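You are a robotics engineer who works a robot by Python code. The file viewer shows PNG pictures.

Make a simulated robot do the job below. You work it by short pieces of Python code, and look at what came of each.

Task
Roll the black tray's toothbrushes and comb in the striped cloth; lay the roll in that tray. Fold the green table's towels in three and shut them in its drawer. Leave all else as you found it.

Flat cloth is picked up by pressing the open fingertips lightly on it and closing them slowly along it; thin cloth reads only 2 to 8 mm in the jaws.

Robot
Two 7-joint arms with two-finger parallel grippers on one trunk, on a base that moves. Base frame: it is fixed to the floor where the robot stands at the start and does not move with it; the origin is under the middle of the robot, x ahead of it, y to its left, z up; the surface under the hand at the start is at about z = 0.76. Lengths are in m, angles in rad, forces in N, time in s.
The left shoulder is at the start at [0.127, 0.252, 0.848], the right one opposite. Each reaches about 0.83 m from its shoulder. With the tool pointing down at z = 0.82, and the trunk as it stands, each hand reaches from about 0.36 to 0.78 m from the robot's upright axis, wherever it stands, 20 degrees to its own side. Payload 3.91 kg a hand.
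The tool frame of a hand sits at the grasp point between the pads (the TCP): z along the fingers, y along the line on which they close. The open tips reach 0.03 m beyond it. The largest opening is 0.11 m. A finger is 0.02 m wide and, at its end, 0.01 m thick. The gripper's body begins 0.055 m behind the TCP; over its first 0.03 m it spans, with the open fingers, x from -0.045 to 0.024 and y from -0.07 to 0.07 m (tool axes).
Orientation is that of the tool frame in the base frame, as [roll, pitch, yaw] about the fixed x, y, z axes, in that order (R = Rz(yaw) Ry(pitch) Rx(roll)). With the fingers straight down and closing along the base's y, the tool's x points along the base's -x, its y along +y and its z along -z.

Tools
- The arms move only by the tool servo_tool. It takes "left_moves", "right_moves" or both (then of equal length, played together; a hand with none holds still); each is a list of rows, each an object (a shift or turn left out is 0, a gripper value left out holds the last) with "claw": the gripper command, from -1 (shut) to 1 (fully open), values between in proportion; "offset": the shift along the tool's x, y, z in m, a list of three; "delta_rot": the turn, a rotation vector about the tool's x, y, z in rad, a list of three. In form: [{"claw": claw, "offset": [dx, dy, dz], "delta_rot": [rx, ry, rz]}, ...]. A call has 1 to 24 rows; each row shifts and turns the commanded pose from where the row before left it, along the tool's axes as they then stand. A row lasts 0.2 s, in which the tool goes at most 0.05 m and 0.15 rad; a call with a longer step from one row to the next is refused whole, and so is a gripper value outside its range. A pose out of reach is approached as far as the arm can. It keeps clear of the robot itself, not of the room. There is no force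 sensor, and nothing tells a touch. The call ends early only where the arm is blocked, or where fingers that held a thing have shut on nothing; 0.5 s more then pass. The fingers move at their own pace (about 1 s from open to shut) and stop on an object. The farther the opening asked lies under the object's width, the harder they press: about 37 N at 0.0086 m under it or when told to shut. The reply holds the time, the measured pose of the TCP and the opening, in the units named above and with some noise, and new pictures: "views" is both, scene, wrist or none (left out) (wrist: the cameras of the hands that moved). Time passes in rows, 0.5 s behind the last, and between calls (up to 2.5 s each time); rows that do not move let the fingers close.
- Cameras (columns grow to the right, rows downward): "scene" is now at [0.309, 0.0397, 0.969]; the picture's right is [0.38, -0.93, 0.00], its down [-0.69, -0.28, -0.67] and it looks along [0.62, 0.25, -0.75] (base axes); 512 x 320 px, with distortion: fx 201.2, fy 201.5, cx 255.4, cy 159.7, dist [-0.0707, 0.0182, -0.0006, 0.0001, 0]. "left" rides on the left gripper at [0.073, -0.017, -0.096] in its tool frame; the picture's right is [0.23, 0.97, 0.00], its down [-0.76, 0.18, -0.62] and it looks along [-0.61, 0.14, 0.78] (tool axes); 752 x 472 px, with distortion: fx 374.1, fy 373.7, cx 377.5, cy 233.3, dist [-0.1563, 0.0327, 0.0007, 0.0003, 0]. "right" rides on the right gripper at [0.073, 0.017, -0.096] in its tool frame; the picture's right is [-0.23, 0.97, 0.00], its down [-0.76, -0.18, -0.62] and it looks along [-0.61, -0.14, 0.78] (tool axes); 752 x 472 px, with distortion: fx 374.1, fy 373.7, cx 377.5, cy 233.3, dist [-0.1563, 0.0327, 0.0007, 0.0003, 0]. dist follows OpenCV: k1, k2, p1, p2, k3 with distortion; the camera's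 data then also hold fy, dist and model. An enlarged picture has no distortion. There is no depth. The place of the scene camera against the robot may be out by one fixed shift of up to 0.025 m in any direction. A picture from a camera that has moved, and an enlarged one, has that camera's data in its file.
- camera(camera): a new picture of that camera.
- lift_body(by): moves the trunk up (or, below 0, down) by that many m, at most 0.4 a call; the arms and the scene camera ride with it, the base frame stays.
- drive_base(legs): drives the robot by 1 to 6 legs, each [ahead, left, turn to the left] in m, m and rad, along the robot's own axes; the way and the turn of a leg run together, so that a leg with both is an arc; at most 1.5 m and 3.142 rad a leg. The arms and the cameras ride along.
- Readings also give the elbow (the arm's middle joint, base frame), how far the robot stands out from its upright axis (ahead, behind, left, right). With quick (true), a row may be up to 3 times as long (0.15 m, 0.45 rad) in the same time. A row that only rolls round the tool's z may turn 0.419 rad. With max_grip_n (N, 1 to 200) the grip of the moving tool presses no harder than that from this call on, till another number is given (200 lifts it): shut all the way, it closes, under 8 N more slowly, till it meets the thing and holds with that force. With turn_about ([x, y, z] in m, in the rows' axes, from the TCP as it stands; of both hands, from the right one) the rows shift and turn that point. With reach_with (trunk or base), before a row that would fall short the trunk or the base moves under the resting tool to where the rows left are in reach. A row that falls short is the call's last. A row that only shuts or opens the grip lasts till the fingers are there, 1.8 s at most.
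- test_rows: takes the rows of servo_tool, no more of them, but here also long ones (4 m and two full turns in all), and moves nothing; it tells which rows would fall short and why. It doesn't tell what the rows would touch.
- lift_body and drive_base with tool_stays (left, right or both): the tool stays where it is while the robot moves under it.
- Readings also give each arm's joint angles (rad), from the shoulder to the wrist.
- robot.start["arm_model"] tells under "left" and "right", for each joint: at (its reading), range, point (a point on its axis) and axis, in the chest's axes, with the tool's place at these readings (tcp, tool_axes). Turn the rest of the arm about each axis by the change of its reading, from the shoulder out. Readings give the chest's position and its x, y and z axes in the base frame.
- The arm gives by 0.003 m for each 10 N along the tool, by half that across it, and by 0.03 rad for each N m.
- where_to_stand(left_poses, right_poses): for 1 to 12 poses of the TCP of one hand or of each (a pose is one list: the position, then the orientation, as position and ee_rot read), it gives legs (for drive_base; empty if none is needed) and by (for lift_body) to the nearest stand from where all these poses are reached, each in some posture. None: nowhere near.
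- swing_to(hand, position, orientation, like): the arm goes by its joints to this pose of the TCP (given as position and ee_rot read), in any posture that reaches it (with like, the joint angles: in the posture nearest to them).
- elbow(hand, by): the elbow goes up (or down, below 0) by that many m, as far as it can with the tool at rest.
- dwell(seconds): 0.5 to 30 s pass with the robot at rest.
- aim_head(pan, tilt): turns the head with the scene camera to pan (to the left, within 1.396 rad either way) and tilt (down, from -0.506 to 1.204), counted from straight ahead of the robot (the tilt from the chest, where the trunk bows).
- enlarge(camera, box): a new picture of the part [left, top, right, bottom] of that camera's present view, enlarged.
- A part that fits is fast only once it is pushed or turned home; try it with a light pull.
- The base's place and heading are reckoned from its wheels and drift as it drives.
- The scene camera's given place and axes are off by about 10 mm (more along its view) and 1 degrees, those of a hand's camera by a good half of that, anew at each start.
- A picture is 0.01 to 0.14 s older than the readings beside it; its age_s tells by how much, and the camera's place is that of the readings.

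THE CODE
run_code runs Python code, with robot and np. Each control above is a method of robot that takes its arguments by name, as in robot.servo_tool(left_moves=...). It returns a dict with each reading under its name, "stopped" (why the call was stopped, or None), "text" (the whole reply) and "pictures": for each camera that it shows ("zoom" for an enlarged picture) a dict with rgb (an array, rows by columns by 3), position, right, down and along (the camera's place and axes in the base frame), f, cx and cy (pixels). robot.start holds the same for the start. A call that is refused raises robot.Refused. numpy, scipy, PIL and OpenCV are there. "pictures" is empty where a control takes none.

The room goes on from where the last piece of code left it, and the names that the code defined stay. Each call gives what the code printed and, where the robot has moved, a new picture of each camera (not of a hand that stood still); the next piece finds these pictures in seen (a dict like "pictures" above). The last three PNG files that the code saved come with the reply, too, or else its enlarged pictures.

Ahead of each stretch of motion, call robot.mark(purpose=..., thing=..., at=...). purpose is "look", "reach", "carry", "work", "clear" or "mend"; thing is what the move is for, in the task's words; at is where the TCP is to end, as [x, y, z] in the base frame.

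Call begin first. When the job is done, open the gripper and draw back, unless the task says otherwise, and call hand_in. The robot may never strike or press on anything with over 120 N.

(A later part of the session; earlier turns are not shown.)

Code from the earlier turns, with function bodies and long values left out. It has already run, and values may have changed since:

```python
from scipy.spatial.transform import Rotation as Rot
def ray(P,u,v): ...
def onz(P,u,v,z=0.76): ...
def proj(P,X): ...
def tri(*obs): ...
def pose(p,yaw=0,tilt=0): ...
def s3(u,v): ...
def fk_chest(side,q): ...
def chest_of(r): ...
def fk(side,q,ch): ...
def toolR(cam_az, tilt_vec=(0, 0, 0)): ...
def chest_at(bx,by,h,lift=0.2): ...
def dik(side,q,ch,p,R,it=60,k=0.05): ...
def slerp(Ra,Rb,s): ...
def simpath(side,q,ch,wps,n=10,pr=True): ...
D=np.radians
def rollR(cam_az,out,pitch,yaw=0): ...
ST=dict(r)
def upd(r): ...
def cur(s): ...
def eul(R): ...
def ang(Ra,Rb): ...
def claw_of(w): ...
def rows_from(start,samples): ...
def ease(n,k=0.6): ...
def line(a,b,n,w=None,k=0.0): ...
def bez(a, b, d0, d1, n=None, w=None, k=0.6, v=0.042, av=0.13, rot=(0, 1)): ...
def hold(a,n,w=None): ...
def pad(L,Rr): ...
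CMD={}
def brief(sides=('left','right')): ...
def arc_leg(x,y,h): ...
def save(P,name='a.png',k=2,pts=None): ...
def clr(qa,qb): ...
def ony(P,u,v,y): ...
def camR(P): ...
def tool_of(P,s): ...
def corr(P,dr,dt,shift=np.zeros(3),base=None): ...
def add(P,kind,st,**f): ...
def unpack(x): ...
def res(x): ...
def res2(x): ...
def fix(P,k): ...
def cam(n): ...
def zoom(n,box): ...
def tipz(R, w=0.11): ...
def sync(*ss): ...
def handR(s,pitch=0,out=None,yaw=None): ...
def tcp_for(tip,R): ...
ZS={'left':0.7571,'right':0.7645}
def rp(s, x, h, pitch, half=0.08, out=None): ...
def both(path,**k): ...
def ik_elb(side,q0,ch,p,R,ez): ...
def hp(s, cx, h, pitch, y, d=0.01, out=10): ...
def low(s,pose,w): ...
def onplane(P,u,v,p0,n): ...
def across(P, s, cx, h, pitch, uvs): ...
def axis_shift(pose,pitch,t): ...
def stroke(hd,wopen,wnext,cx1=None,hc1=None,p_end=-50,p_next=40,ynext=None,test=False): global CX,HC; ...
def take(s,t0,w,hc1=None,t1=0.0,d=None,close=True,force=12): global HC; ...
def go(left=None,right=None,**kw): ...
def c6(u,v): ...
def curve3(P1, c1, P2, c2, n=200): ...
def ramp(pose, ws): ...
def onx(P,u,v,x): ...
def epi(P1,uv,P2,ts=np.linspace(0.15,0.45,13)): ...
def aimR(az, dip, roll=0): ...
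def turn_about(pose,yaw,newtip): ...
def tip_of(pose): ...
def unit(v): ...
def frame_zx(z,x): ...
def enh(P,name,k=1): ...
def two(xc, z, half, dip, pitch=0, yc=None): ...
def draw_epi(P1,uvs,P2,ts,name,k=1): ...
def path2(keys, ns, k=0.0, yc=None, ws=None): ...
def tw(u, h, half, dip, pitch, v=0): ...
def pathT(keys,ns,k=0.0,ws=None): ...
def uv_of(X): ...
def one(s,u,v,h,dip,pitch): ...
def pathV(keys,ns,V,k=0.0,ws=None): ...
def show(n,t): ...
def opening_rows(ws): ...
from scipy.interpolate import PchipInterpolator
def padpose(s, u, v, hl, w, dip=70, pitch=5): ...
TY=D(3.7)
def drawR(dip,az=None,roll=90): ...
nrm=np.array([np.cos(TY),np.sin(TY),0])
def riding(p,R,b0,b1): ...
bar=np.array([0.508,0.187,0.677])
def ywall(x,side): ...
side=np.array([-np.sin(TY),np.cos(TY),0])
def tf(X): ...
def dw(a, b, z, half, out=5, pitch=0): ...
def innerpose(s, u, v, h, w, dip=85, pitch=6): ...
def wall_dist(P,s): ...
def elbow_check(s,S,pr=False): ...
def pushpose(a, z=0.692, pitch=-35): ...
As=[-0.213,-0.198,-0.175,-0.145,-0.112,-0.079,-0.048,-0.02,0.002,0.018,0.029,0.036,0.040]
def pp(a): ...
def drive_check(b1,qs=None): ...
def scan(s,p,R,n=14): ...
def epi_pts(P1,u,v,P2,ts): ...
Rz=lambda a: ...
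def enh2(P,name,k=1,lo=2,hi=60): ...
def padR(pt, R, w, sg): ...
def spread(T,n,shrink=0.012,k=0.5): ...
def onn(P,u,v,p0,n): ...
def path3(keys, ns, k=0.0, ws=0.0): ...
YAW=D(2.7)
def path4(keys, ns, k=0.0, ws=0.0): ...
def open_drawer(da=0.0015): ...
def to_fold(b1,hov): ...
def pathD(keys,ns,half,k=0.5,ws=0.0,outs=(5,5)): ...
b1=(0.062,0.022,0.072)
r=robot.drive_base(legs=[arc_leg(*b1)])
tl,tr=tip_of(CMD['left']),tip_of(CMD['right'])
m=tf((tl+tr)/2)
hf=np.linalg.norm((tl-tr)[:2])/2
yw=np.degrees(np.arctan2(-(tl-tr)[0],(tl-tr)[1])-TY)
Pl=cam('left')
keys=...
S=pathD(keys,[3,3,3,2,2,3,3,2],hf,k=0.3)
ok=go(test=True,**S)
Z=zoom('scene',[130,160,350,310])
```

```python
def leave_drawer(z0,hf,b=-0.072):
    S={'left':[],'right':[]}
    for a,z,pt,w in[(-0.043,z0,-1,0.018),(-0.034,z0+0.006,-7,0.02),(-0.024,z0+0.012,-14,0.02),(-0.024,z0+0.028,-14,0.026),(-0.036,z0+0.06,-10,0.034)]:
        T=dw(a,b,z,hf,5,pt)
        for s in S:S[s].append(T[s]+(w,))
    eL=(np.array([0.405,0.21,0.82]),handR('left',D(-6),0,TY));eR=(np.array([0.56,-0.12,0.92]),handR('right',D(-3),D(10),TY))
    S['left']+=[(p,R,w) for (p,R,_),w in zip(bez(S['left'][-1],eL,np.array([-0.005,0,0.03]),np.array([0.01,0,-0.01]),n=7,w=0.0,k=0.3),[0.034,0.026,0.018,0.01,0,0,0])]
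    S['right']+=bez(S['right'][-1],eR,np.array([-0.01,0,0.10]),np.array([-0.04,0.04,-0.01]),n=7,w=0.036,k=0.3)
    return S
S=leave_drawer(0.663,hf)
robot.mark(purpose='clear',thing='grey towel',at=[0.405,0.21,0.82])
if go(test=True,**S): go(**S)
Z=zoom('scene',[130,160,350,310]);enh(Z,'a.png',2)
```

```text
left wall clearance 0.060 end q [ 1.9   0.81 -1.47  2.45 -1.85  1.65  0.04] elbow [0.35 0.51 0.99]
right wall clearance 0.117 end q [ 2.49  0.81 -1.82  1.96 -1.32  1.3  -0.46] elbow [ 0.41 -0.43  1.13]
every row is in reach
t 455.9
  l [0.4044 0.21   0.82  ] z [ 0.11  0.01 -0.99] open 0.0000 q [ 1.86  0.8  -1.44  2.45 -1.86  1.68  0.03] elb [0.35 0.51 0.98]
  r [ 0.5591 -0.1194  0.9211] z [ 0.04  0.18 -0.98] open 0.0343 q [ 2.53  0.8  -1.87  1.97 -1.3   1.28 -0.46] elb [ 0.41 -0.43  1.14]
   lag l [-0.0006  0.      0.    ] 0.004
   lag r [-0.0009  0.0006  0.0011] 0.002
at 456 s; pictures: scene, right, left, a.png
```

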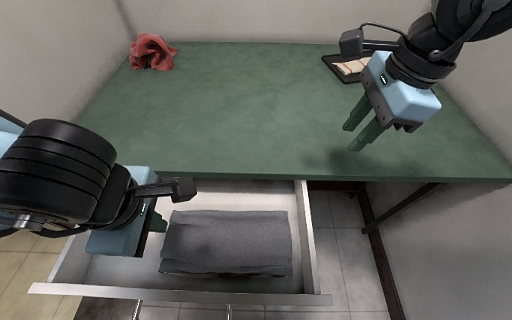

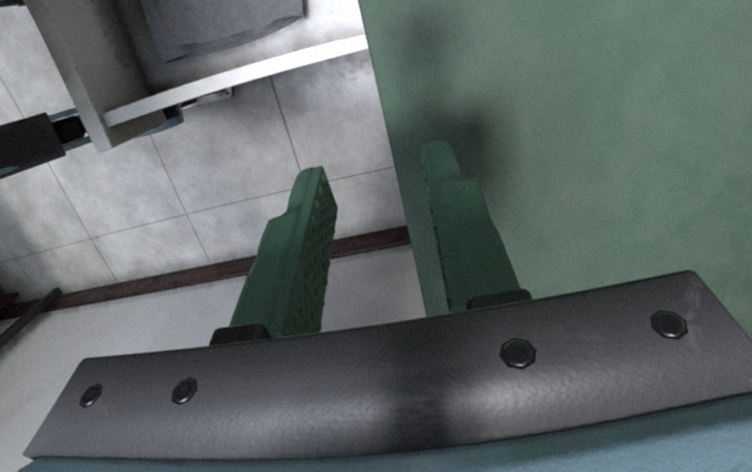

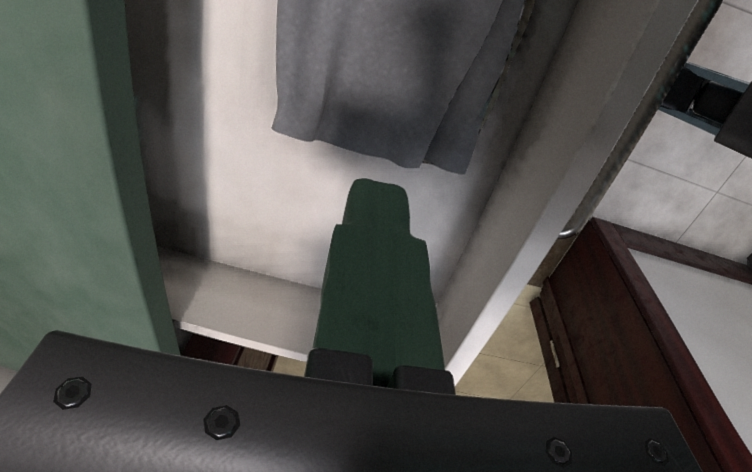

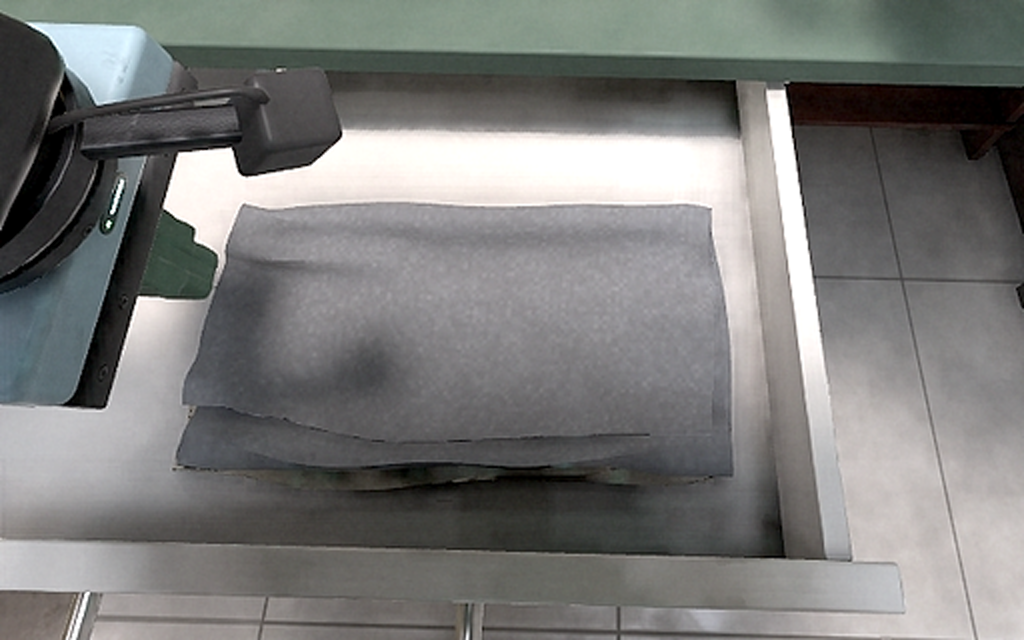

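```python
print([tf(onz(Z,u/2,v/2,0.663)) for u,v in[(243,205),(711,208),(733,475),(176,468),(183,403),(400,441),(712,433)]])
def shut_drawer(aend=0.040):
    b1=(-0.05,0.05,0.065)
    robot.mark(purpose='reach',thing='drawer',at=[float(x) for x in pp(-0.222)[0]])
    r=robot.drive_base(legs=[arc_leg(*b1)]);upd(r);sync();print(r['stopped'],ST['robot x, y, heading'])
    Pl=cam('left');save(Pl,'b.png',1,pts=[bar*[1,1,0]+nrm*a+side*b+[0,0,0.727] for b in(-0.08,-0.04,0) for a in(-0.196,-0.213)])
    S=bez(CMD['left'],pp(-0.223),np.array([0,-0.02,-0.03]),np.array([-0.006,0,0.04]),n=5,w=0.0,k=0.4,rot=(0,0.4))
    S+=[pp(a)+(0.0,) for a in As[:-1]+[aend]]
    if go(left=S,test=True):
        go(left=S[:5],quiet=True)
        robot.mark(purpose='work',thing='drawer',at=[float(x) for x in S[-1][0]])
        go(left=S[5:])
shut_drawer()
R1=zoom('scene',[135,10,215,65]);enh(R1,'a.png',2)
```

```text
[array([-0.016,  0.072,  0.663]), array([-0.013, -0.221,  0.663]), array([-0.158, -0.221,  0.663]), array([-0.159,  0.071,  0.663]), array([-0.128,  0.076,  0.663]), array([-0.145, -0.045,  0.663]), array([-0.139, -0.212,  0.663])]
None [-0.0491, 0.0513, 0.064]
left wall clearance 0.136 end q [ 1.85  0.49 -1.73  1.74 -2.52  1.23 -0.06] elbow [0.3  0.45 0.95]
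every row is in reach
t 462.0
  l [0.5236 0.1886 0.7178] z [ 0.57  0.03 -0.82] open 0.0000 q [ 1.78  0.5  -1.64  1.74 -2.55  1.27 -0.13] elb [0.29 0.46 0.94]
   lag l [-0.0017  0.0005  0.0012] 0.007
at 462 s; pictures: scene, right, left, b.png, a.png
```

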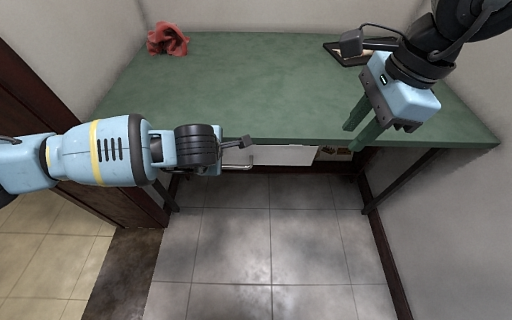

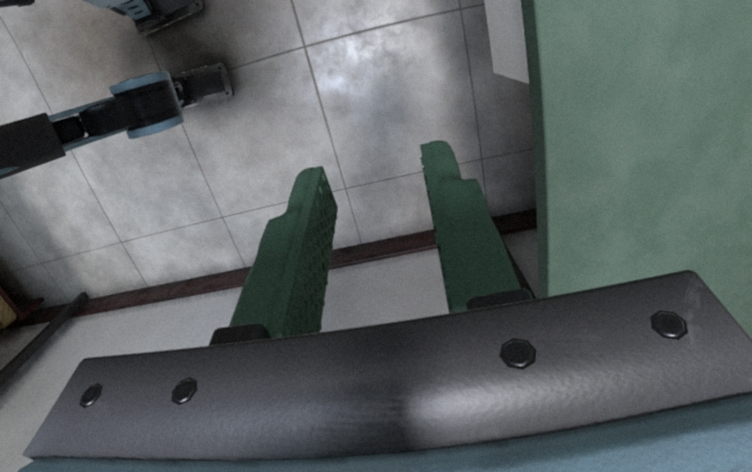

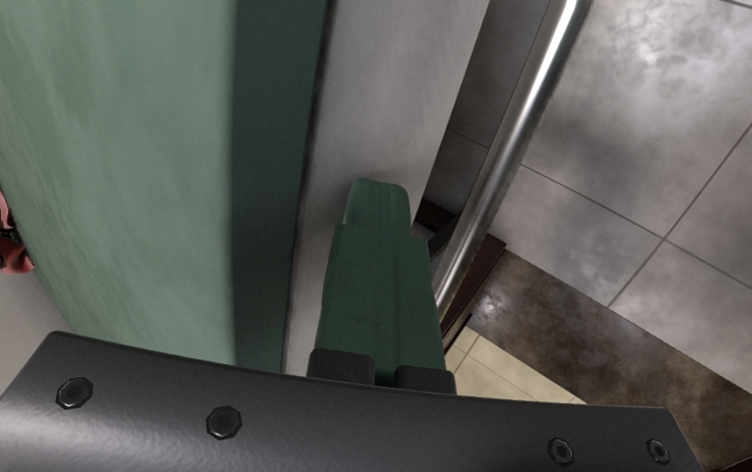

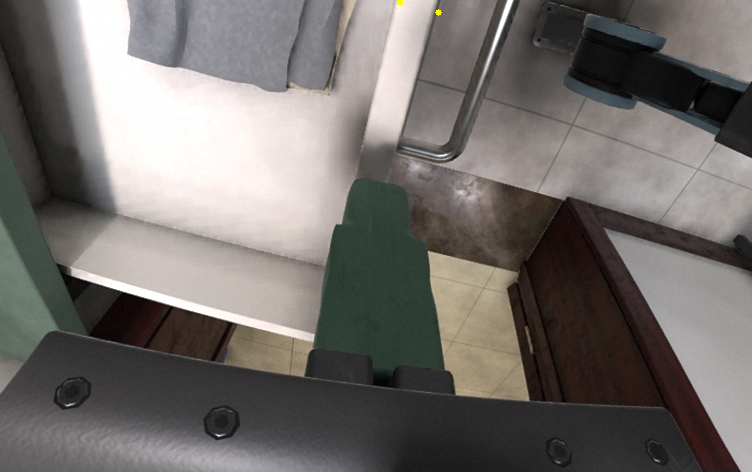

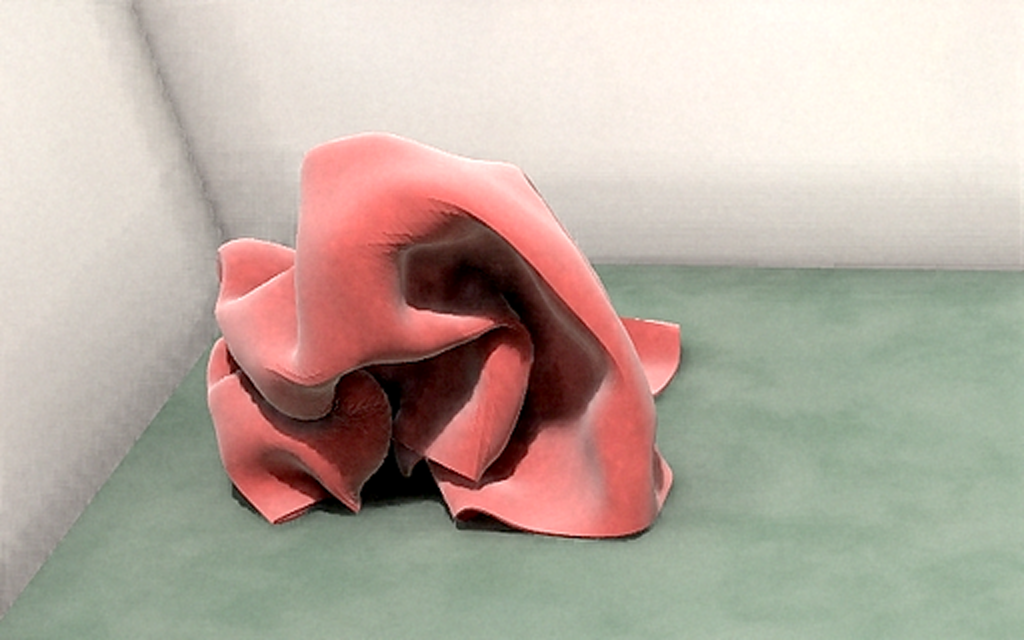

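```python
for uv in[(680,325),(655,392),(650,530),(457,520),(275,522),(357,512),(672,480)]: print(uv,np.round(onz(R1,uv[0]/2,uv[1]/2,0.765),3))
for b1 in[(0.385,-0.025,0.086),(0.385,-0.025,0.2)]:
    ch=chest_at(*b1);print(b1)
    for tip,R in[([1.0,0.36,0.9],handR('left',D(-10),0,D(10))),([0.97,0.40,0.77],handR('left',D(-10),0,D(10))),([1.08,0.38,0.77],handR('left',D(-25),0,D(10))),([1.0,0.47,0.8],handR('left',D(-10),D(-15),D(10)))]:
        simpath('left',np.array([2.04,0.2,-1.5,0.9,-1.62,1.61,-0.69]),ch,[(tcp_for(tip,R),R)])
```

```text
(680, 325) [1.127 0.417 0.765]
(655, 392) [1.067 0.411 0.765]
(650, 530) [0.961 0.384 0.765]
(457, 520) [0.962 0.456 0.765]
(275, 522) [0.954 0.521 0.765]
(357, 512) [0.964 0.494 0.765]
(672, 480) [0.998 0.386 0.765]
(0.385, -0.025, 0.086)
l [0.995 0.359 0.93 ] q [ 2.23  0.78 -1.52  1.34 -1.64  1.56 -0.92] err 0.000 elb [0.68 0.47 1.08] y 0.32..0.47
l [0.965 0.399 0.8  ] q [ 2.    0.92 -1.55  1.44 -1.75  1.32 -0.94] err 0.000 elb [0.64 0.5  1.02] y 0.33..0.50
l [1.068 0.378 0.797] q [ 1.99  0.7  -1.56  1.16 -1.9   1.08 -0.94] err 0.000 elb [0.69 0.45 1.01] y 0.32..0.45
l [0.996 0.461 0.829] q [ 2.12  0.8  -1.67  1.2  -1.86  1.43 -1.02] err 0.000 elb [0.67 0.47 1.04] y 0.32..0.47
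(0.385, -0.025, 0.2)
l [0.995 0.359 0.93 ] q [ 2.23  0.57 -1.52  1.17 -1.64  1.54 -0.99] err 0.000 elb [0.67 0.45 1.08] y 0.35..0.45
l [0.965 0.399 0.8  ] q [ 2.01  0.71 -1.56  1.29 -1.74  1.33 -0.99] err 0.000 elb [0.64 0.48 1.02] y 0.36..0.48
l [1.068 0.378 0.797] q [ 1.99  0.47 -1.56  0.95 -1.86  1.07 -1.05] err 0.000 elb [0.69 0.42 1.01] y 0.35..0.42
l [0.996 0.461 0.829] q [ 2.12  0.58 -1.67  1.01 -1.84  1.41 -1.1 ] err 0.000 elb [0.67 0.45 1.04] y 0.35..0.45
at 462 s; pictures: none, as the robot has not moved
```

```python
b1=(0.335,-0.035,0.086);b0=ST['robot x, y, heading']
Rh_=handR('left',D(-15),0,D(15));hovL=(tcp_for([1.0,0.385,0.905],Rh_),Rh_)
rdy=(np.array([0.89,-0.15,0.95]),handR('right',D(-5),D(12),D(5)))
Lt=riding(*hovL,b1,b0);Rt=riding(*rdy,b1,b0);print(Lt[0],Rt[0])
p,R=CMD['left'];a1=(p-R[:,2]*0.035,R)
SL=[(p-R[:,2]*0.012,R,0.0),a1+(0.0,)]+bez(a1,Lt,-R[:,2]*0.08,np.array([-0.04,-0.10,-0.02]),n=12,w=0.04,k=0.3)
SR=bez(CMD['right'],Rt,np.zeros(3),np.zeros(3),n=14,w=0.036,k=0.6)
print(go(left=SL,right=SR,test=True),drive_check(b1,{'left':elbow_check('left',SL)[1],'right':elbow_check('right',SR)[1]}))
```

```text
[0.6171 0.4548 0.934 ] [ 0.5029 -0.0758  0.95  ]
left wall clearance 0.046 end q [ 2.19  0.7  -1.43  1.09 -1.76  1.52 -1.01] elbow [0.27 0.51 1.07]
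right wall clearance 0.153 end q [ 2.45  0.7  -1.74  1.73 -1.29  1.35 -0.58] elbow [ 0.32 -0.37  1.13]
every row is in reach
True {'left': 0.027, 'right': 0.075}
at 462 s; pictures: scene
```

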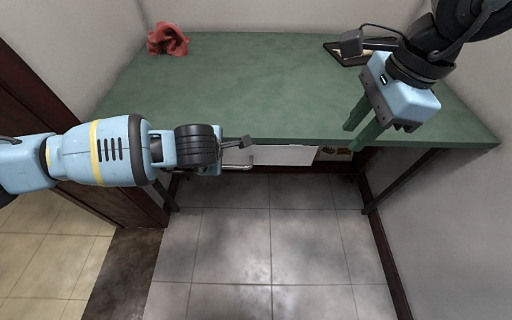

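```python
hovL=(tcp_for([1.01,0.30,0.905],Rh_),Rh_);Lt=riding(*hovL,b1,b0)
SL=[(p-R[:,2]*0.012,R,0.0),a1+(0.0,)]+bez(a1,Lt,-R[:,2]*0.08,np.array([-0.05,-0.07,-0.02]),n=11,w=0.04,k=0.3)
SR=bez(CMD['right'],Rt,np.zeros(3),np.zeros(3),n=13,w=0.036,k=0.6)
robot.mark(purpose='reach',thing='red towel',at=[float(x) for x in hovL[0]])
go(left=SL,right=SR,quiet=True)
dc=drive_check(b1);print(dc);assert min(dc.values())>0.035
r=robot.drive_base(legs=[arc_leg(*b1)]);upd(r);sync();print(r['stopped'],ST['robot x, y, heading']);brief()
R2=zoom('scene',[60,60,170,150]);enh(R2,'a.png',2)
```

```text
{'left': 0.056, 'right': 0.075}
None [0.3289, -0.038, 0.075]
  l [0.9986 0.2914 0.9344] z [ 0.25  0.06 -0.97] open 0.0400 q [ 2.17  0.57 -1.38  1.14 -1.81  1.56 -0.84] elb [0.67 0.4  1.06]
  r [ 0.8838 -0.1557  0.9497] z [ 0.07  0.21 -0.97] open 0.0343 q [ 2.5   0.7  -1.8   1.74 -1.26  1.3  -0.58] elb [ 0.7  -0.45  1.14]
at 468 s; pictures: scene, right, left, a.png
```

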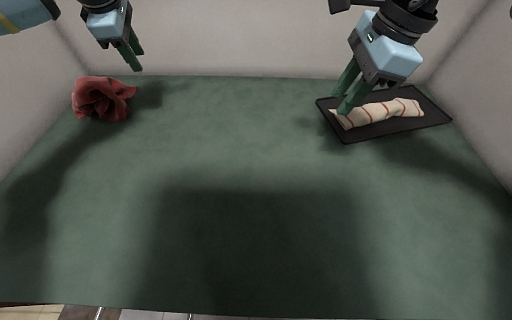

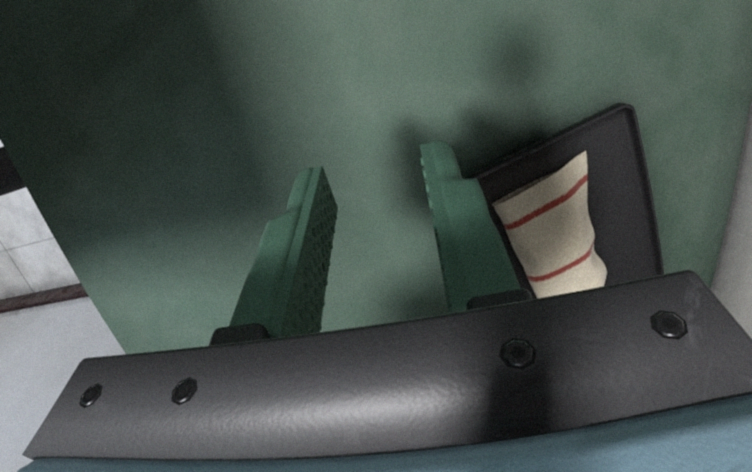

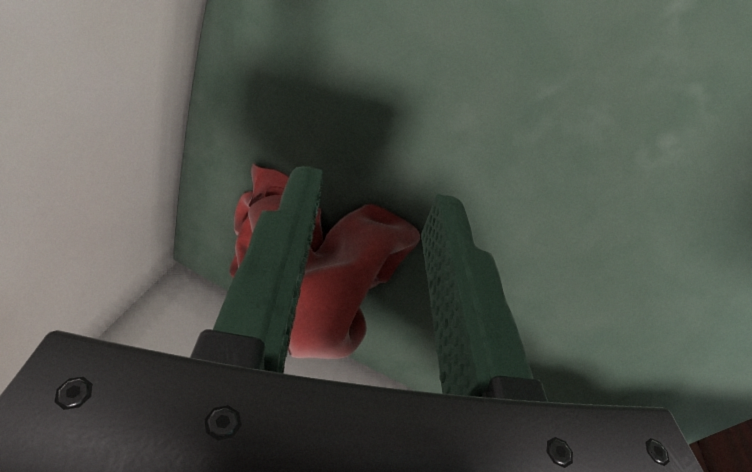

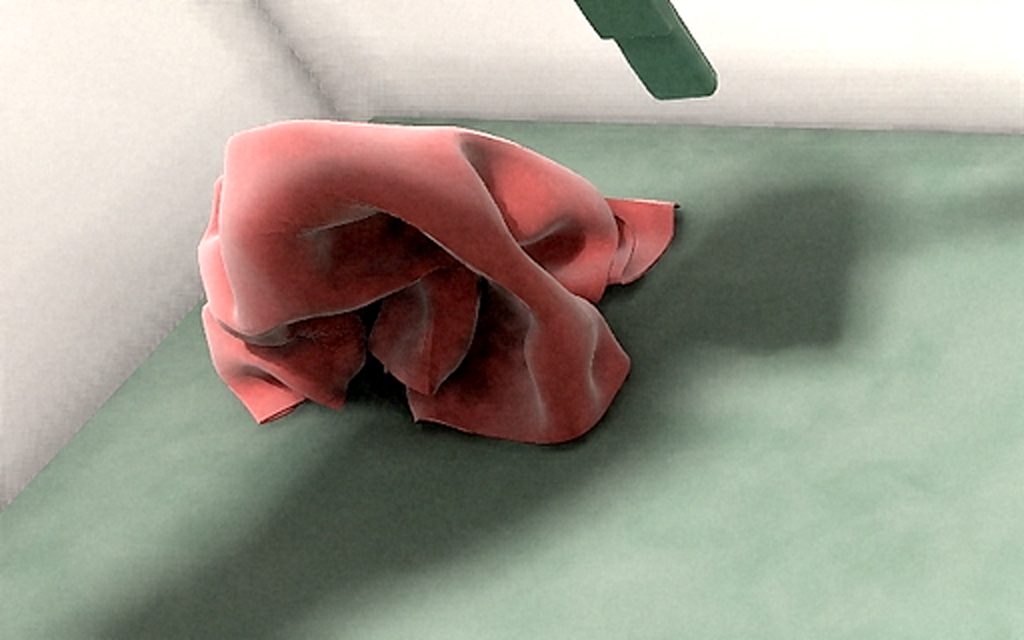

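```python
R3=zoom('left',[215,140,445,300]);enh(R3,'a.png',1)
R4=zoom('scene',[112,78,146,106]);enh(R4,'b.png',2)
R5=zoom('scene',[68,98,134,130]);enh(R5,'c.png',2)
```

```text
at 468 s; pictures: a.png, b.png, c.png
```

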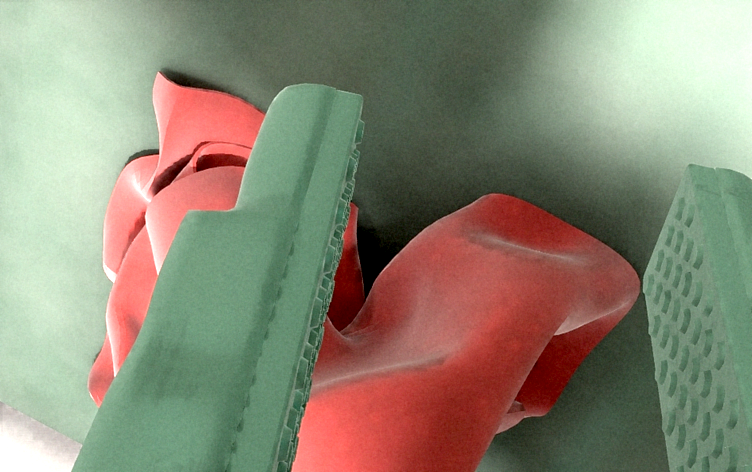

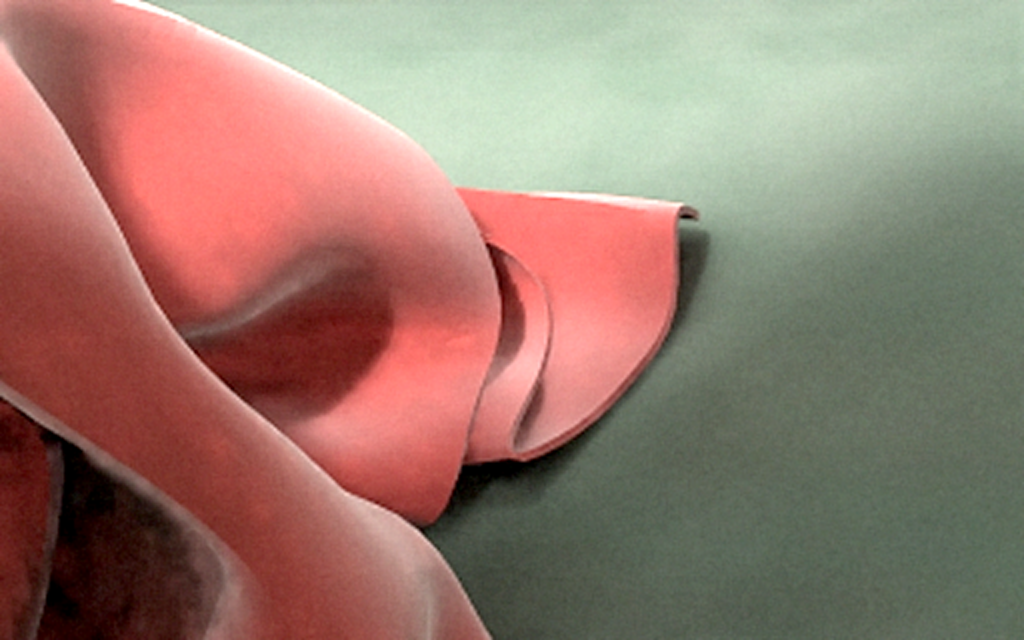

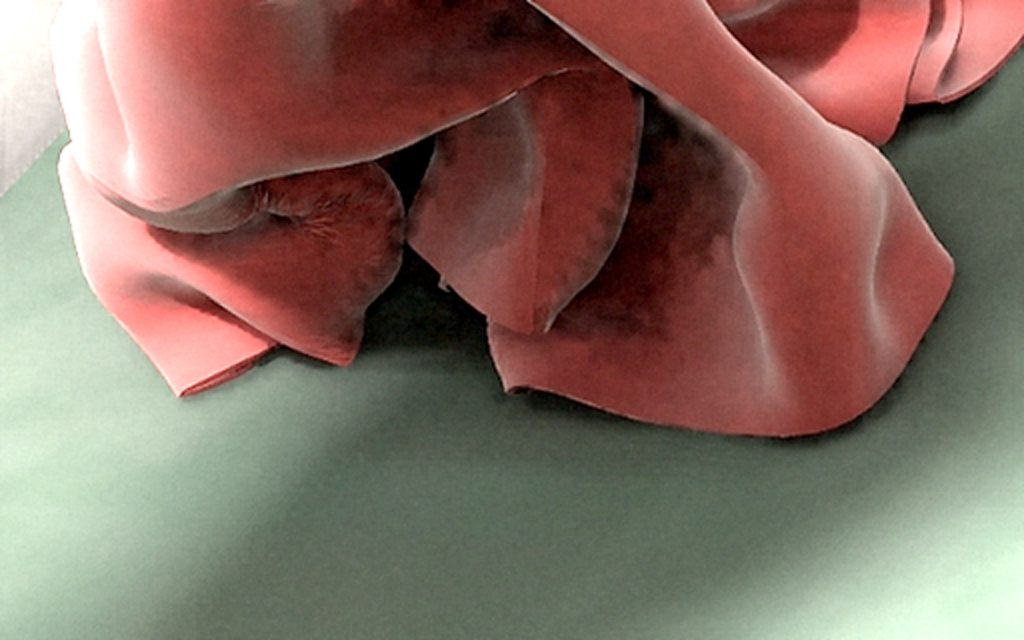

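```python
print('tip',tri((R3,160,72),(R4,700/2,215/2)),tri((R3,160,72),(R4,680/2,207/2)),tri((R3,160,72),(R1,680/2,325/2)))
e4=[(u/2,v/2) for u,v in[(700,215),(682,207),(678,250),(675,310),(645,365),(590,420),(520,458)]]
print('right edge');curve3(R3,[(163,74),(178,86),(205,90),(235,96),(264,112)],R4,e4)
f4=[(u/2,v/2) for u,v in[(700,215),(682,204),(600,197),(520,191),(455,187),(380,183)]]
print('far edge');curve3(R3,[(157,80),(153,98),(158,125),(160,150),(158,170)],R4,f4)
print('pleat');curve3(R3,[(192,160),(200,147),(225,143),(250,148)],R4,[(u/2,v/2) for u,v in[(490,240),(525,265),(548,310),(545,365),(520,420),(515,455)]])
R6=zoom('left',[240,155,300,205]);enh(R6,'a.png',1)
```

```text
tip (array([1.1026, 0.4038, 0.7767]), [0.0017, 0.0017]) (array([1.102 , 0.4044, 0.7778]), [0.0004, 0.0004]) (array([1.1033, 0.408 , 0.7746]), [0.0005, 0.0005])
right edge
(163, 74) (array([1.1146, 0.4334, 0.7408]), [0.0, 0.0])
(178, 86) (array([1.1093, 0.4356, 0.7393]), [0.0, 0.0])
(205, 90) (array([1.0969, 0.4225, 0.751 ]), [0.0, 0.0])
(235, 96) (array([1.0846, 0.4107, 0.7615]), [0.0, 0.0])
(264, 112) (array([1.0739, 0.4072, 0.7655]), [0.0, 0.0])
far edge
(157, 80) (array([1.1019, 0.4074, 0.7785]), [0.0, 0.0])
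(153, 98) (array([1.1011, 0.4131, 0.7792]), [0.0, 0.0])
(158, 125) (array([1.0959, 0.4175, 0.7831]), [0.0, 0.0])
(160, 150) (array([1.092 , 0.4228, 0.786 ]), [0.0, 0.0])
(158, 170) (array([1.0903, 0.4287, 0.7872]), [0.0, 0.0])
pleat
(192, 160) (array([1.0831, 0.4208, 0.7842]), [0.0005, 0.0005])
(200, 147) (array([1.0831, 0.4181, 0.7813]), [0.0, 0.0])
(225, 143) (array([1.0768, 0.4119, 0.7816]), [0.0, 0.0])
(250, 148) (array([1.0685, 0.4047, 0.7867]), [0.0, 0.0])
at 468 s; pictures: a.png
```

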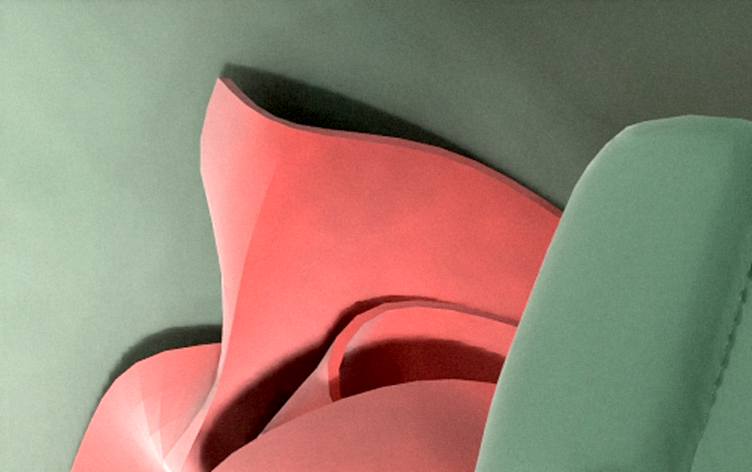

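```python
Cr=np.array([1.103,0.4045,0.777]);dg=np.array([np.cos(D(-31)),np.sin(D(-31)),0])
def cornerR(tilt,back=4):
    R=toolR(D(-121));R=Rot.from_rotvec(dg*D(tilt)).as_matrix()@R
    return Rot.from_rotvec(np.cross([0,0,1],dg)*D(back)).as_matrix()@R
print(np.round(cornerR(22),2))
for b1 in[(0.385,-0.015,0.06),(0.385,-0.02,0.03),(0.375,-0.02,0.06)]:
    for tl_ in(18,25):
        R=cornerR(tl_);print(b1,tl_,end=' ');t=Cr-dg*0.003;t[2]=0.761
        simpath('left',np.array(ST['left_joint angles']),chest_at(*b1),[(tcp_for(t,R),R)])
```

```text
[[-0.5  -0.86  0.14]
 [-0.78  0.51  0.35]
 [-0.37  0.07 -0.92]]
(0.385, -0.015, 0.06) 18 l [1.097 0.397 0.789] q [ 2.02  0.2  -1.62  0.21 -1.83  1.32 -2.11] err 0.000 elb [0.77 0.3  1.01] y 0.30..0.41
(0.385, -0.015, 0.06) 25 l [1.096 0.394 0.788] q [ 2.02  0.36 -1.68  0.61 -1.96  1.33 -1.84] err 0.000 elb [0.76 0.35 1.01] y 0.35..0.41
(0.385, -0.02, 0.03) 18 l [1.097 0.397 0.789] q [ 2.02  0.36 -1.61  0.46 -1.86  1.35 -2.  ] err 0.000 elb [0.77 0.33 1.01] y 0.33..0.40
(0.385, -0.02, 0.03) 25 l [1.096 0.394 0.788] q [ 2.03  0.44 -1.68  0.7  -1.96  1.33 -1.8 ] err 0.000 elb [0.76 0.36 1.01] y 0.36..0.40
(0.375, -0.02, 0.06) 18 l [1.097 0.397 0.789] q [ 2.01  0.15 -1.66  0.11 -1.78  1.3  -2.17] err 0.012 elb [0.77 0.28 1.01] y 0.28..0.40
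(0.375, -0.02, 0.06) 25 l [1.096 0.394 0.788] q [ 2.01  0.26 -1.67  0.4  -1.94  1.29 -1.95] err 0.000 elb [0.76 0.31 1.01] y 0.31..0.40
at 468 s; pictures: none, as the robot has not moved
```

```python
b1=(0.385,-0.02,0.05);dc=drive_check(b1);print(dc);assert min(dc.values())>0.035
robot.mark(purpose='reach',thing='red towel',at=[1.096,0.394,0.79])
r=robot.drive_base(legs=[arc_leg(*b1)]);upd(r);sync();print(r['stopped'],ST['robot x, y, heading'])
Rc=cornerR(24)
hv=padR([*(Cr-dg*0.019)[:2],0.80],Rc,0.032,1);print(Rc[:,1])
S=bez(CMD['left'],hv,np.array([0.02,0.02,-0.01]),-Rc[:,2]*0.04,w=0.032,k=0.5,rot=(0,0.9))
if go(left=S,test=True): go(left=S)
R7=zoom('left',[260,80,500,270]);enh(R7,'a.png',1)
R8=zoom('scene',[100,75,160,125]);enh(R8,'b.png',2)
```

```text
{'left': 0.113, 'right': 0.072}
None [0.3828, -0.0179, 0.053]
[-0.8551  0.5138  0.0698]
left wall clearance 0.119 end q [ 2.08  0.4  -1.64  0.65 -1.95  1.4  -1.87] elbow [0.76 0.35 1.03]
every row is in reach
t 471.7
  l [1.096 0.395 0.826] z [ 0.15  0.39 -0.91] open 0.0319 q [ 2.08  0.4  -1.61  0.65 -1.98  1.41 -1.87] elb [0.76 0.35 1.03]
   lag l [ 0.0003  0.0004 -0.0002] 0.007
at 472 s; pictures: scene, right, left, a.png, b.png
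```

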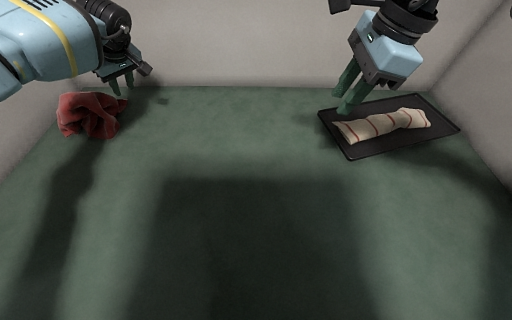

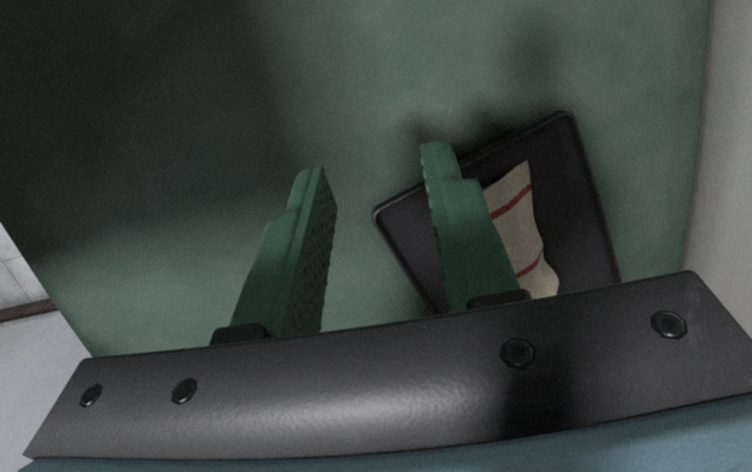

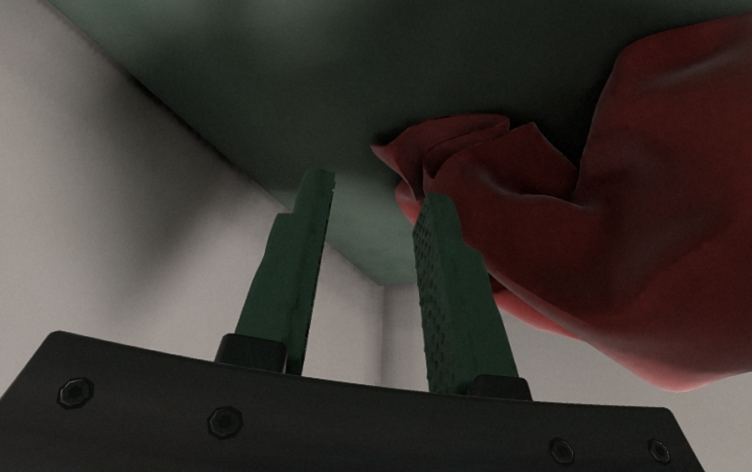

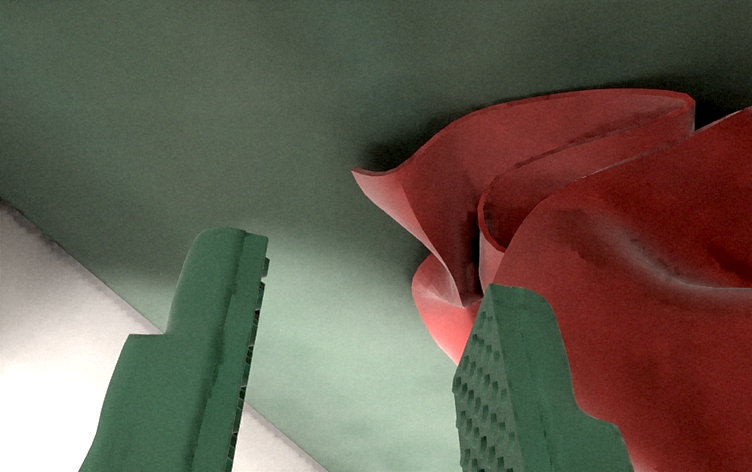

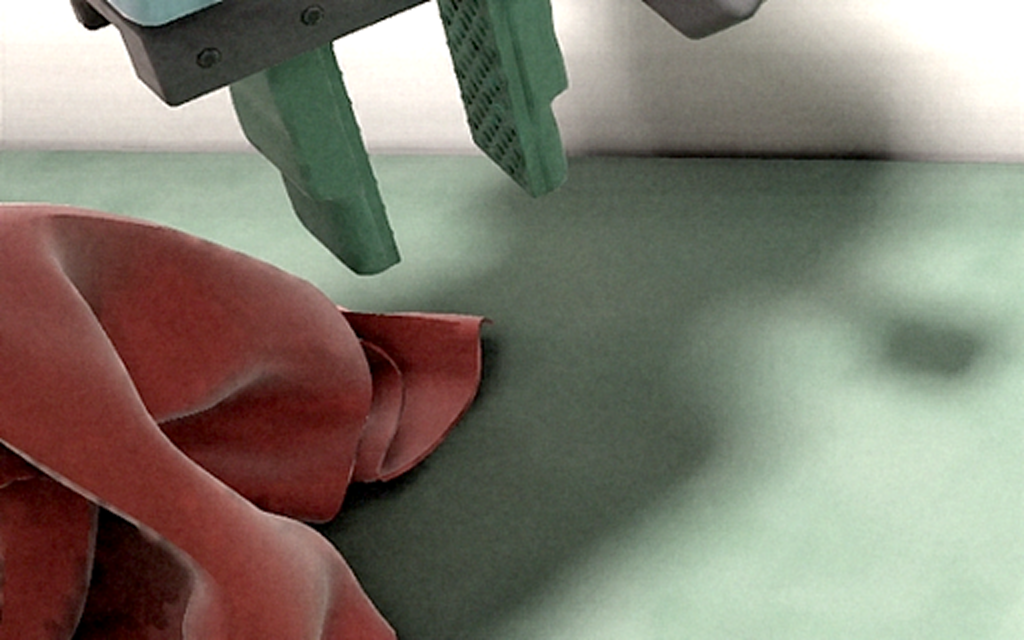

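```python
X,e=tri((R7,352,171),(R8,492/2,321/2));print('tip',X,e);X2,e=tri((R7,352,171),(R6,220,79));print(X2,e)
print('right edge');curve3(R7,[(385,173),(410,158),(440,130),(480,108),(560,92),(650,90)],R8,[(u/2,v/2) for u,v in[(490,320),(482,322),(481,370),(470,405),(440,445),(410,472),(382,481)]])
print('far edge');curve3(R7,[(375,205),(410,235),(440,262),(462,303)],R6,[(220,79),(203,125),(201,165),(215,240),(222,320),(220,380)])
print('pleat');curve3(R7,[(480,205),(500,178),(560,152),(485,240)],R8,[(u/2,v/2) for u,v in[(355,338),(380,345),(398,370),(402,410),(390,450),(382,478)]])
```

```text
tip [1.1005 0.3993 0.7783] [0.001, 0.001]
[1.1099 0.4216 0.7564] [0.0004, 0.0004]
right edge
(385, 173) (array([1.0962, 0.4023, 0.776 ]), [0.0, 0.0])
(410, 158) (array([1.0913, 0.4001, 0.7761]), [0.0, 0.0])
(440, 130) (array([1.0879, 0.4065, 0.7655]), [0.0, 0.0])
(480, 108) (array([1.0796, 0.3999, 0.7702]), [0.0007, 0.0007])
(560, 92) (array([1.0664, 0.3874, 0.7825]), [0.0004, 0.0004])
(650, 90) (array([1.056 , 0.3714, 0.8003]), [0.0, 0.0])
far edge
(375, 205) (array([1.1093, 0.4349, 0.7546]), [0.0, 0.0])
(410, 235) (array([1.103 , 0.439 , 0.7607]), [0.0, 0.0])
(440, 262) (array([1.0993, 0.4488, 0.7617]), [0.0, 0.0])
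(462, 303) (array([1.0903, 0.4276, 0.7867]), [0.0003, 0.0003])
pleat
(480, 205) (array([1.0842, 0.4188, 0.7729]), [0.0, 0.0])
(500, 178) (array([1.0805, 0.4194, 0.7673]), [0.0, 0.0])
(560, 152) (array([1.0696, 0.4177, 0.7658]), [0.0, 0.0])
(485, 240) (array([1.0831, 0.4163, 0.7824]), [0.0, 0.0])
at 472 s; pictures: none, as the robot has not moved
```

```python
p,R=cur('left')
for nm,uv in[('tip',(352,171)),('pleat',(480,205)),('hook',(400,168))]:
    for z in(0.768,0.775,0.782):
        X=onz(R7,*uv,z);print(nm,z,np.round(X,4),'along dg %.4f'%((X-Cr)@dg),'across %.4f'%((X-Cr)@np.cross([0,0,1],dg)))
print('shadow tip',onz(R7,356,160,0.757))
```

```text
tip 0.768 [1.1045 0.4089 0.768 ] along dg -0.0010 across 0.0046
tip 0.775 [1.1015 0.4013 0.775 ] along dg 0.0004 across -0.0035
tip 0.782 [1.0985 0.3937 0.782 ] along dg 0.0017 across -0.0116
pleat 0.768 [1.0853 0.4248 0.768 ] along dg -0.0256 across 0.0083
pleat 0.775 [1.0836 0.4161 0.775 ] along dg -0.0226 across 0.0000
pleat 0.782 [1.0819 0.4075 0.782 ] along dg -0.0196 across -0.0083
hook 0.768 [1.0963 0.4107 0.768 ] along dg -0.0090 across 0.0019
hook 0.775 [1.0939 0.403  0.775 ] along dg -0.0071 across -0.0060
hook 0.782 [1.0914 0.3953 0.782 ] along dg -0.0052 across -0.0139
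shadow tip [1.1074 0.4182 0.757 ]
at 472 s; pictures: none, as the robot has not moved
```

```python
ac=np.cross([0,0,1],dg);ip=Cr-dg*0.0192-ac*0.001
t=padR([ip[0],ip[1],0.7625],Rc,0.032,1)
go(left=line(CMD['left'],t,4,0.032,k=0.6))
R7=zoom('left',[280,110,480,270]);enh(R7,'a.png',1)
R8=zoom('scene',[100,80,160,125]);enh(R8,'b.png',2)
```

```text
t 473.0
  l [1.095  0.3942 0.7883] z [ 0.15  0.39 -0.91] open 0.0319 q [ 2.02  0.37 -1.62  0.6  -1.99  1.35 -1.87] elb [0.76 0.34 1.01]
   lag l [-0.0001  0.0003 -0.0004] 0.007
at 473 s; pictures: scene, left, a.png, b.png
```

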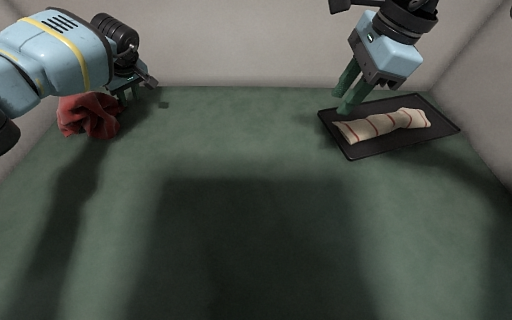

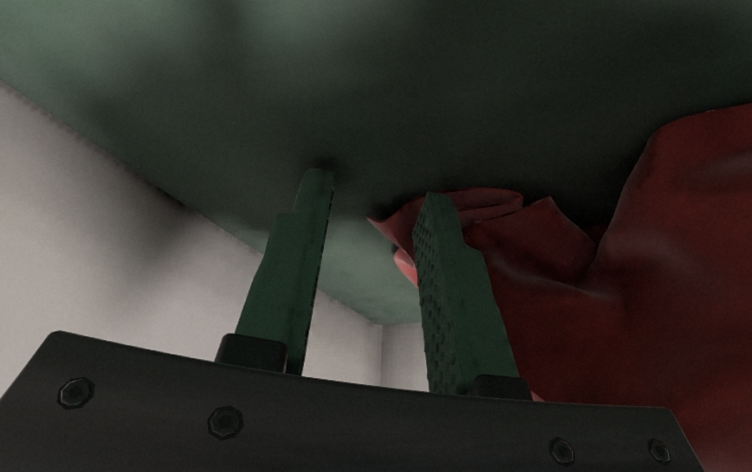

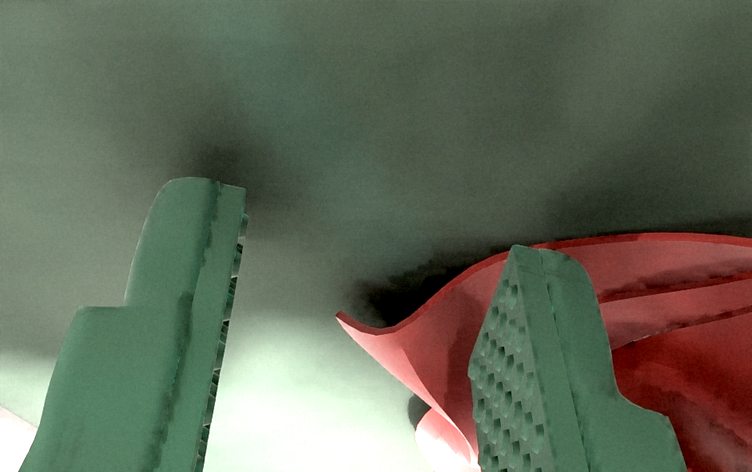

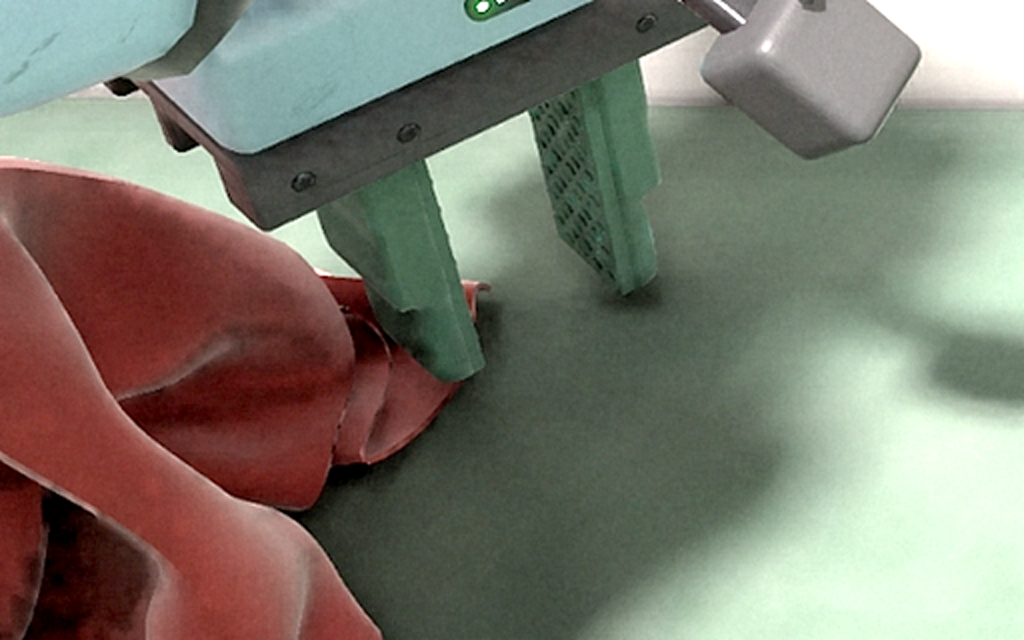

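```python
o1=np.array([1.1045,0.4089,0.768]);d1=unit(o1-np.array([1.0985,0.3937,0.782]))
o2,d2=ray(R7,337,315)
A=np.stack([d1,-d2],1);t_=np.linalg.lstsq(A,o2-o1,rcond=None)[0];X=o1+d1*t_[0];print(X,o2+d2*t_[1])
p,R=cur('left');print('tool frame',R.T@(X-p))
print('scene+left',tri((R7,337,315),(R8,490/2,288/2)))
print('finger tips in scene',proj(R8,[p+R@[0.0094,0.016,0.03],p+R@[0.0094,-0.016,0.03]])*2)
```

```text
[1.1092 0.4207 0.7571] [1.109  0.4208 0.7571]
tool frame [-0.0147 -0.0009  0.0408]
scene+left (array([1.1018, 0.401 , 0.7732]), [0.0036, 0.0036])
finger tips in scene [[468.7868 417.3615]
 [598.8168 349.6109]]
at 473 s; pictures: none, as the robot has not moved
```

```python
Cr=np.array([1.109,0.4207,0.757]);ip=Cr-dg*0.021-ac*0.001
p0=CMD['left'][0]
t=padR([ip[0],ip[1],0.7565],Rc,0.032,1)
S=[(p0+[0,0.002,0.007],Rc,0.032),((p0+t[0])/2+[0,0,0.014],Rc,0.032),(t[0]+[0,-0.001,0.013],Rc,0.032),(t[0]+[0,0,0.005],Rc,0.032),t+(0.032,)]
if go(left=S,test=True): go(left=S)
R9=zoom('left',[280,110,480,270]);enh(R9,'a.png',1)
R8=zoom('scene',[100,80,160,125]);enh(R8,'b.png',2)
```

```text
left wall clearance 0.172 end q [ 2.01  0.33 -1.62  0.47 -1.97  1.3  -1.96] elbow [0.77 0.33 1.  ]
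every row is in reach
t 474.4
  l [1.0997 0.4116 0.7858] z [ 0.15  0.39 -0.91] open 0.0319 q [ 2.01  0.32 -1.61  0.45 -1.97  1.31 -1.96] elb [0.77 0.33 1.  ]
   lag l [0.0002 0.0006 0.0031] 0.006
at 474 s; pictures: scene, left, a.png, b.png
```

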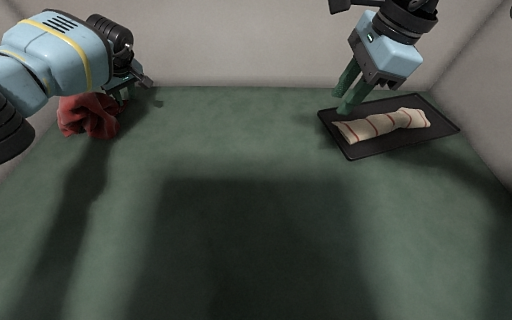

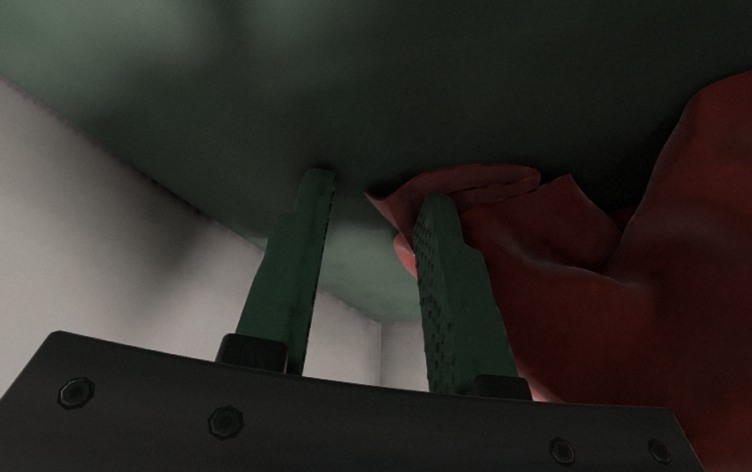

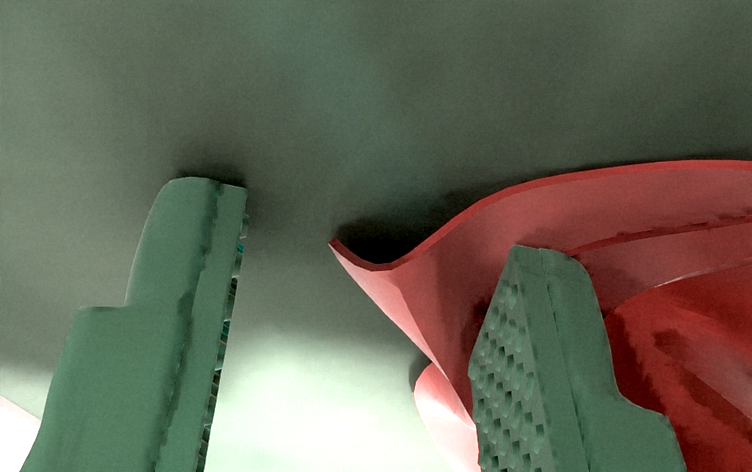

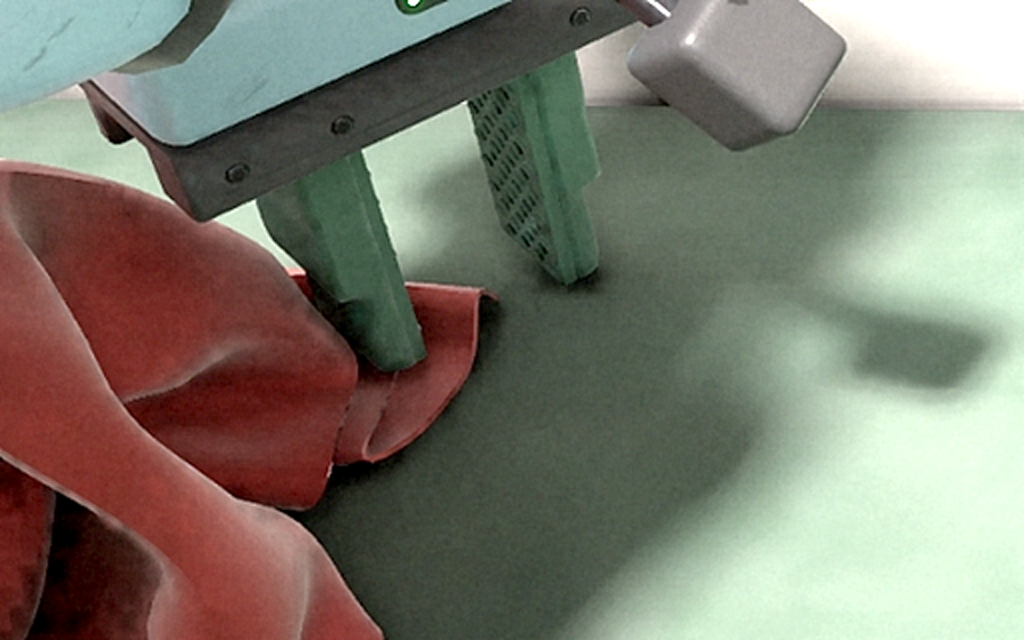

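```python
S=[padR([ip[0],ip[1],0.758],Rc,max(w,0.002),1)+(w,) for w in(0.026,0.02,0.014,0.008,0.0)]
go(left=S);print(ST['left_opening'])
R9=zoom('left',[280,110,480,270]);enh(R9,'a.png',1)
R8=zoom('scene',[100,80,160,125]);enh(R8,'b.png',2)
```

```text
t 475.7
  l [1.087  0.4184 0.7869] z [ 0.16  0.38 -0.91] open 0.0020 q [ 2.02  0.44 -1.62  0.66 -1.99  1.34 -1.87] elb [0.75 0.37 1.01]
   lag l [ 0.0003 -0.0003  0.0016] 0.004
0.002
at 476 s; pictures: scene, left, a.png, b.png
```

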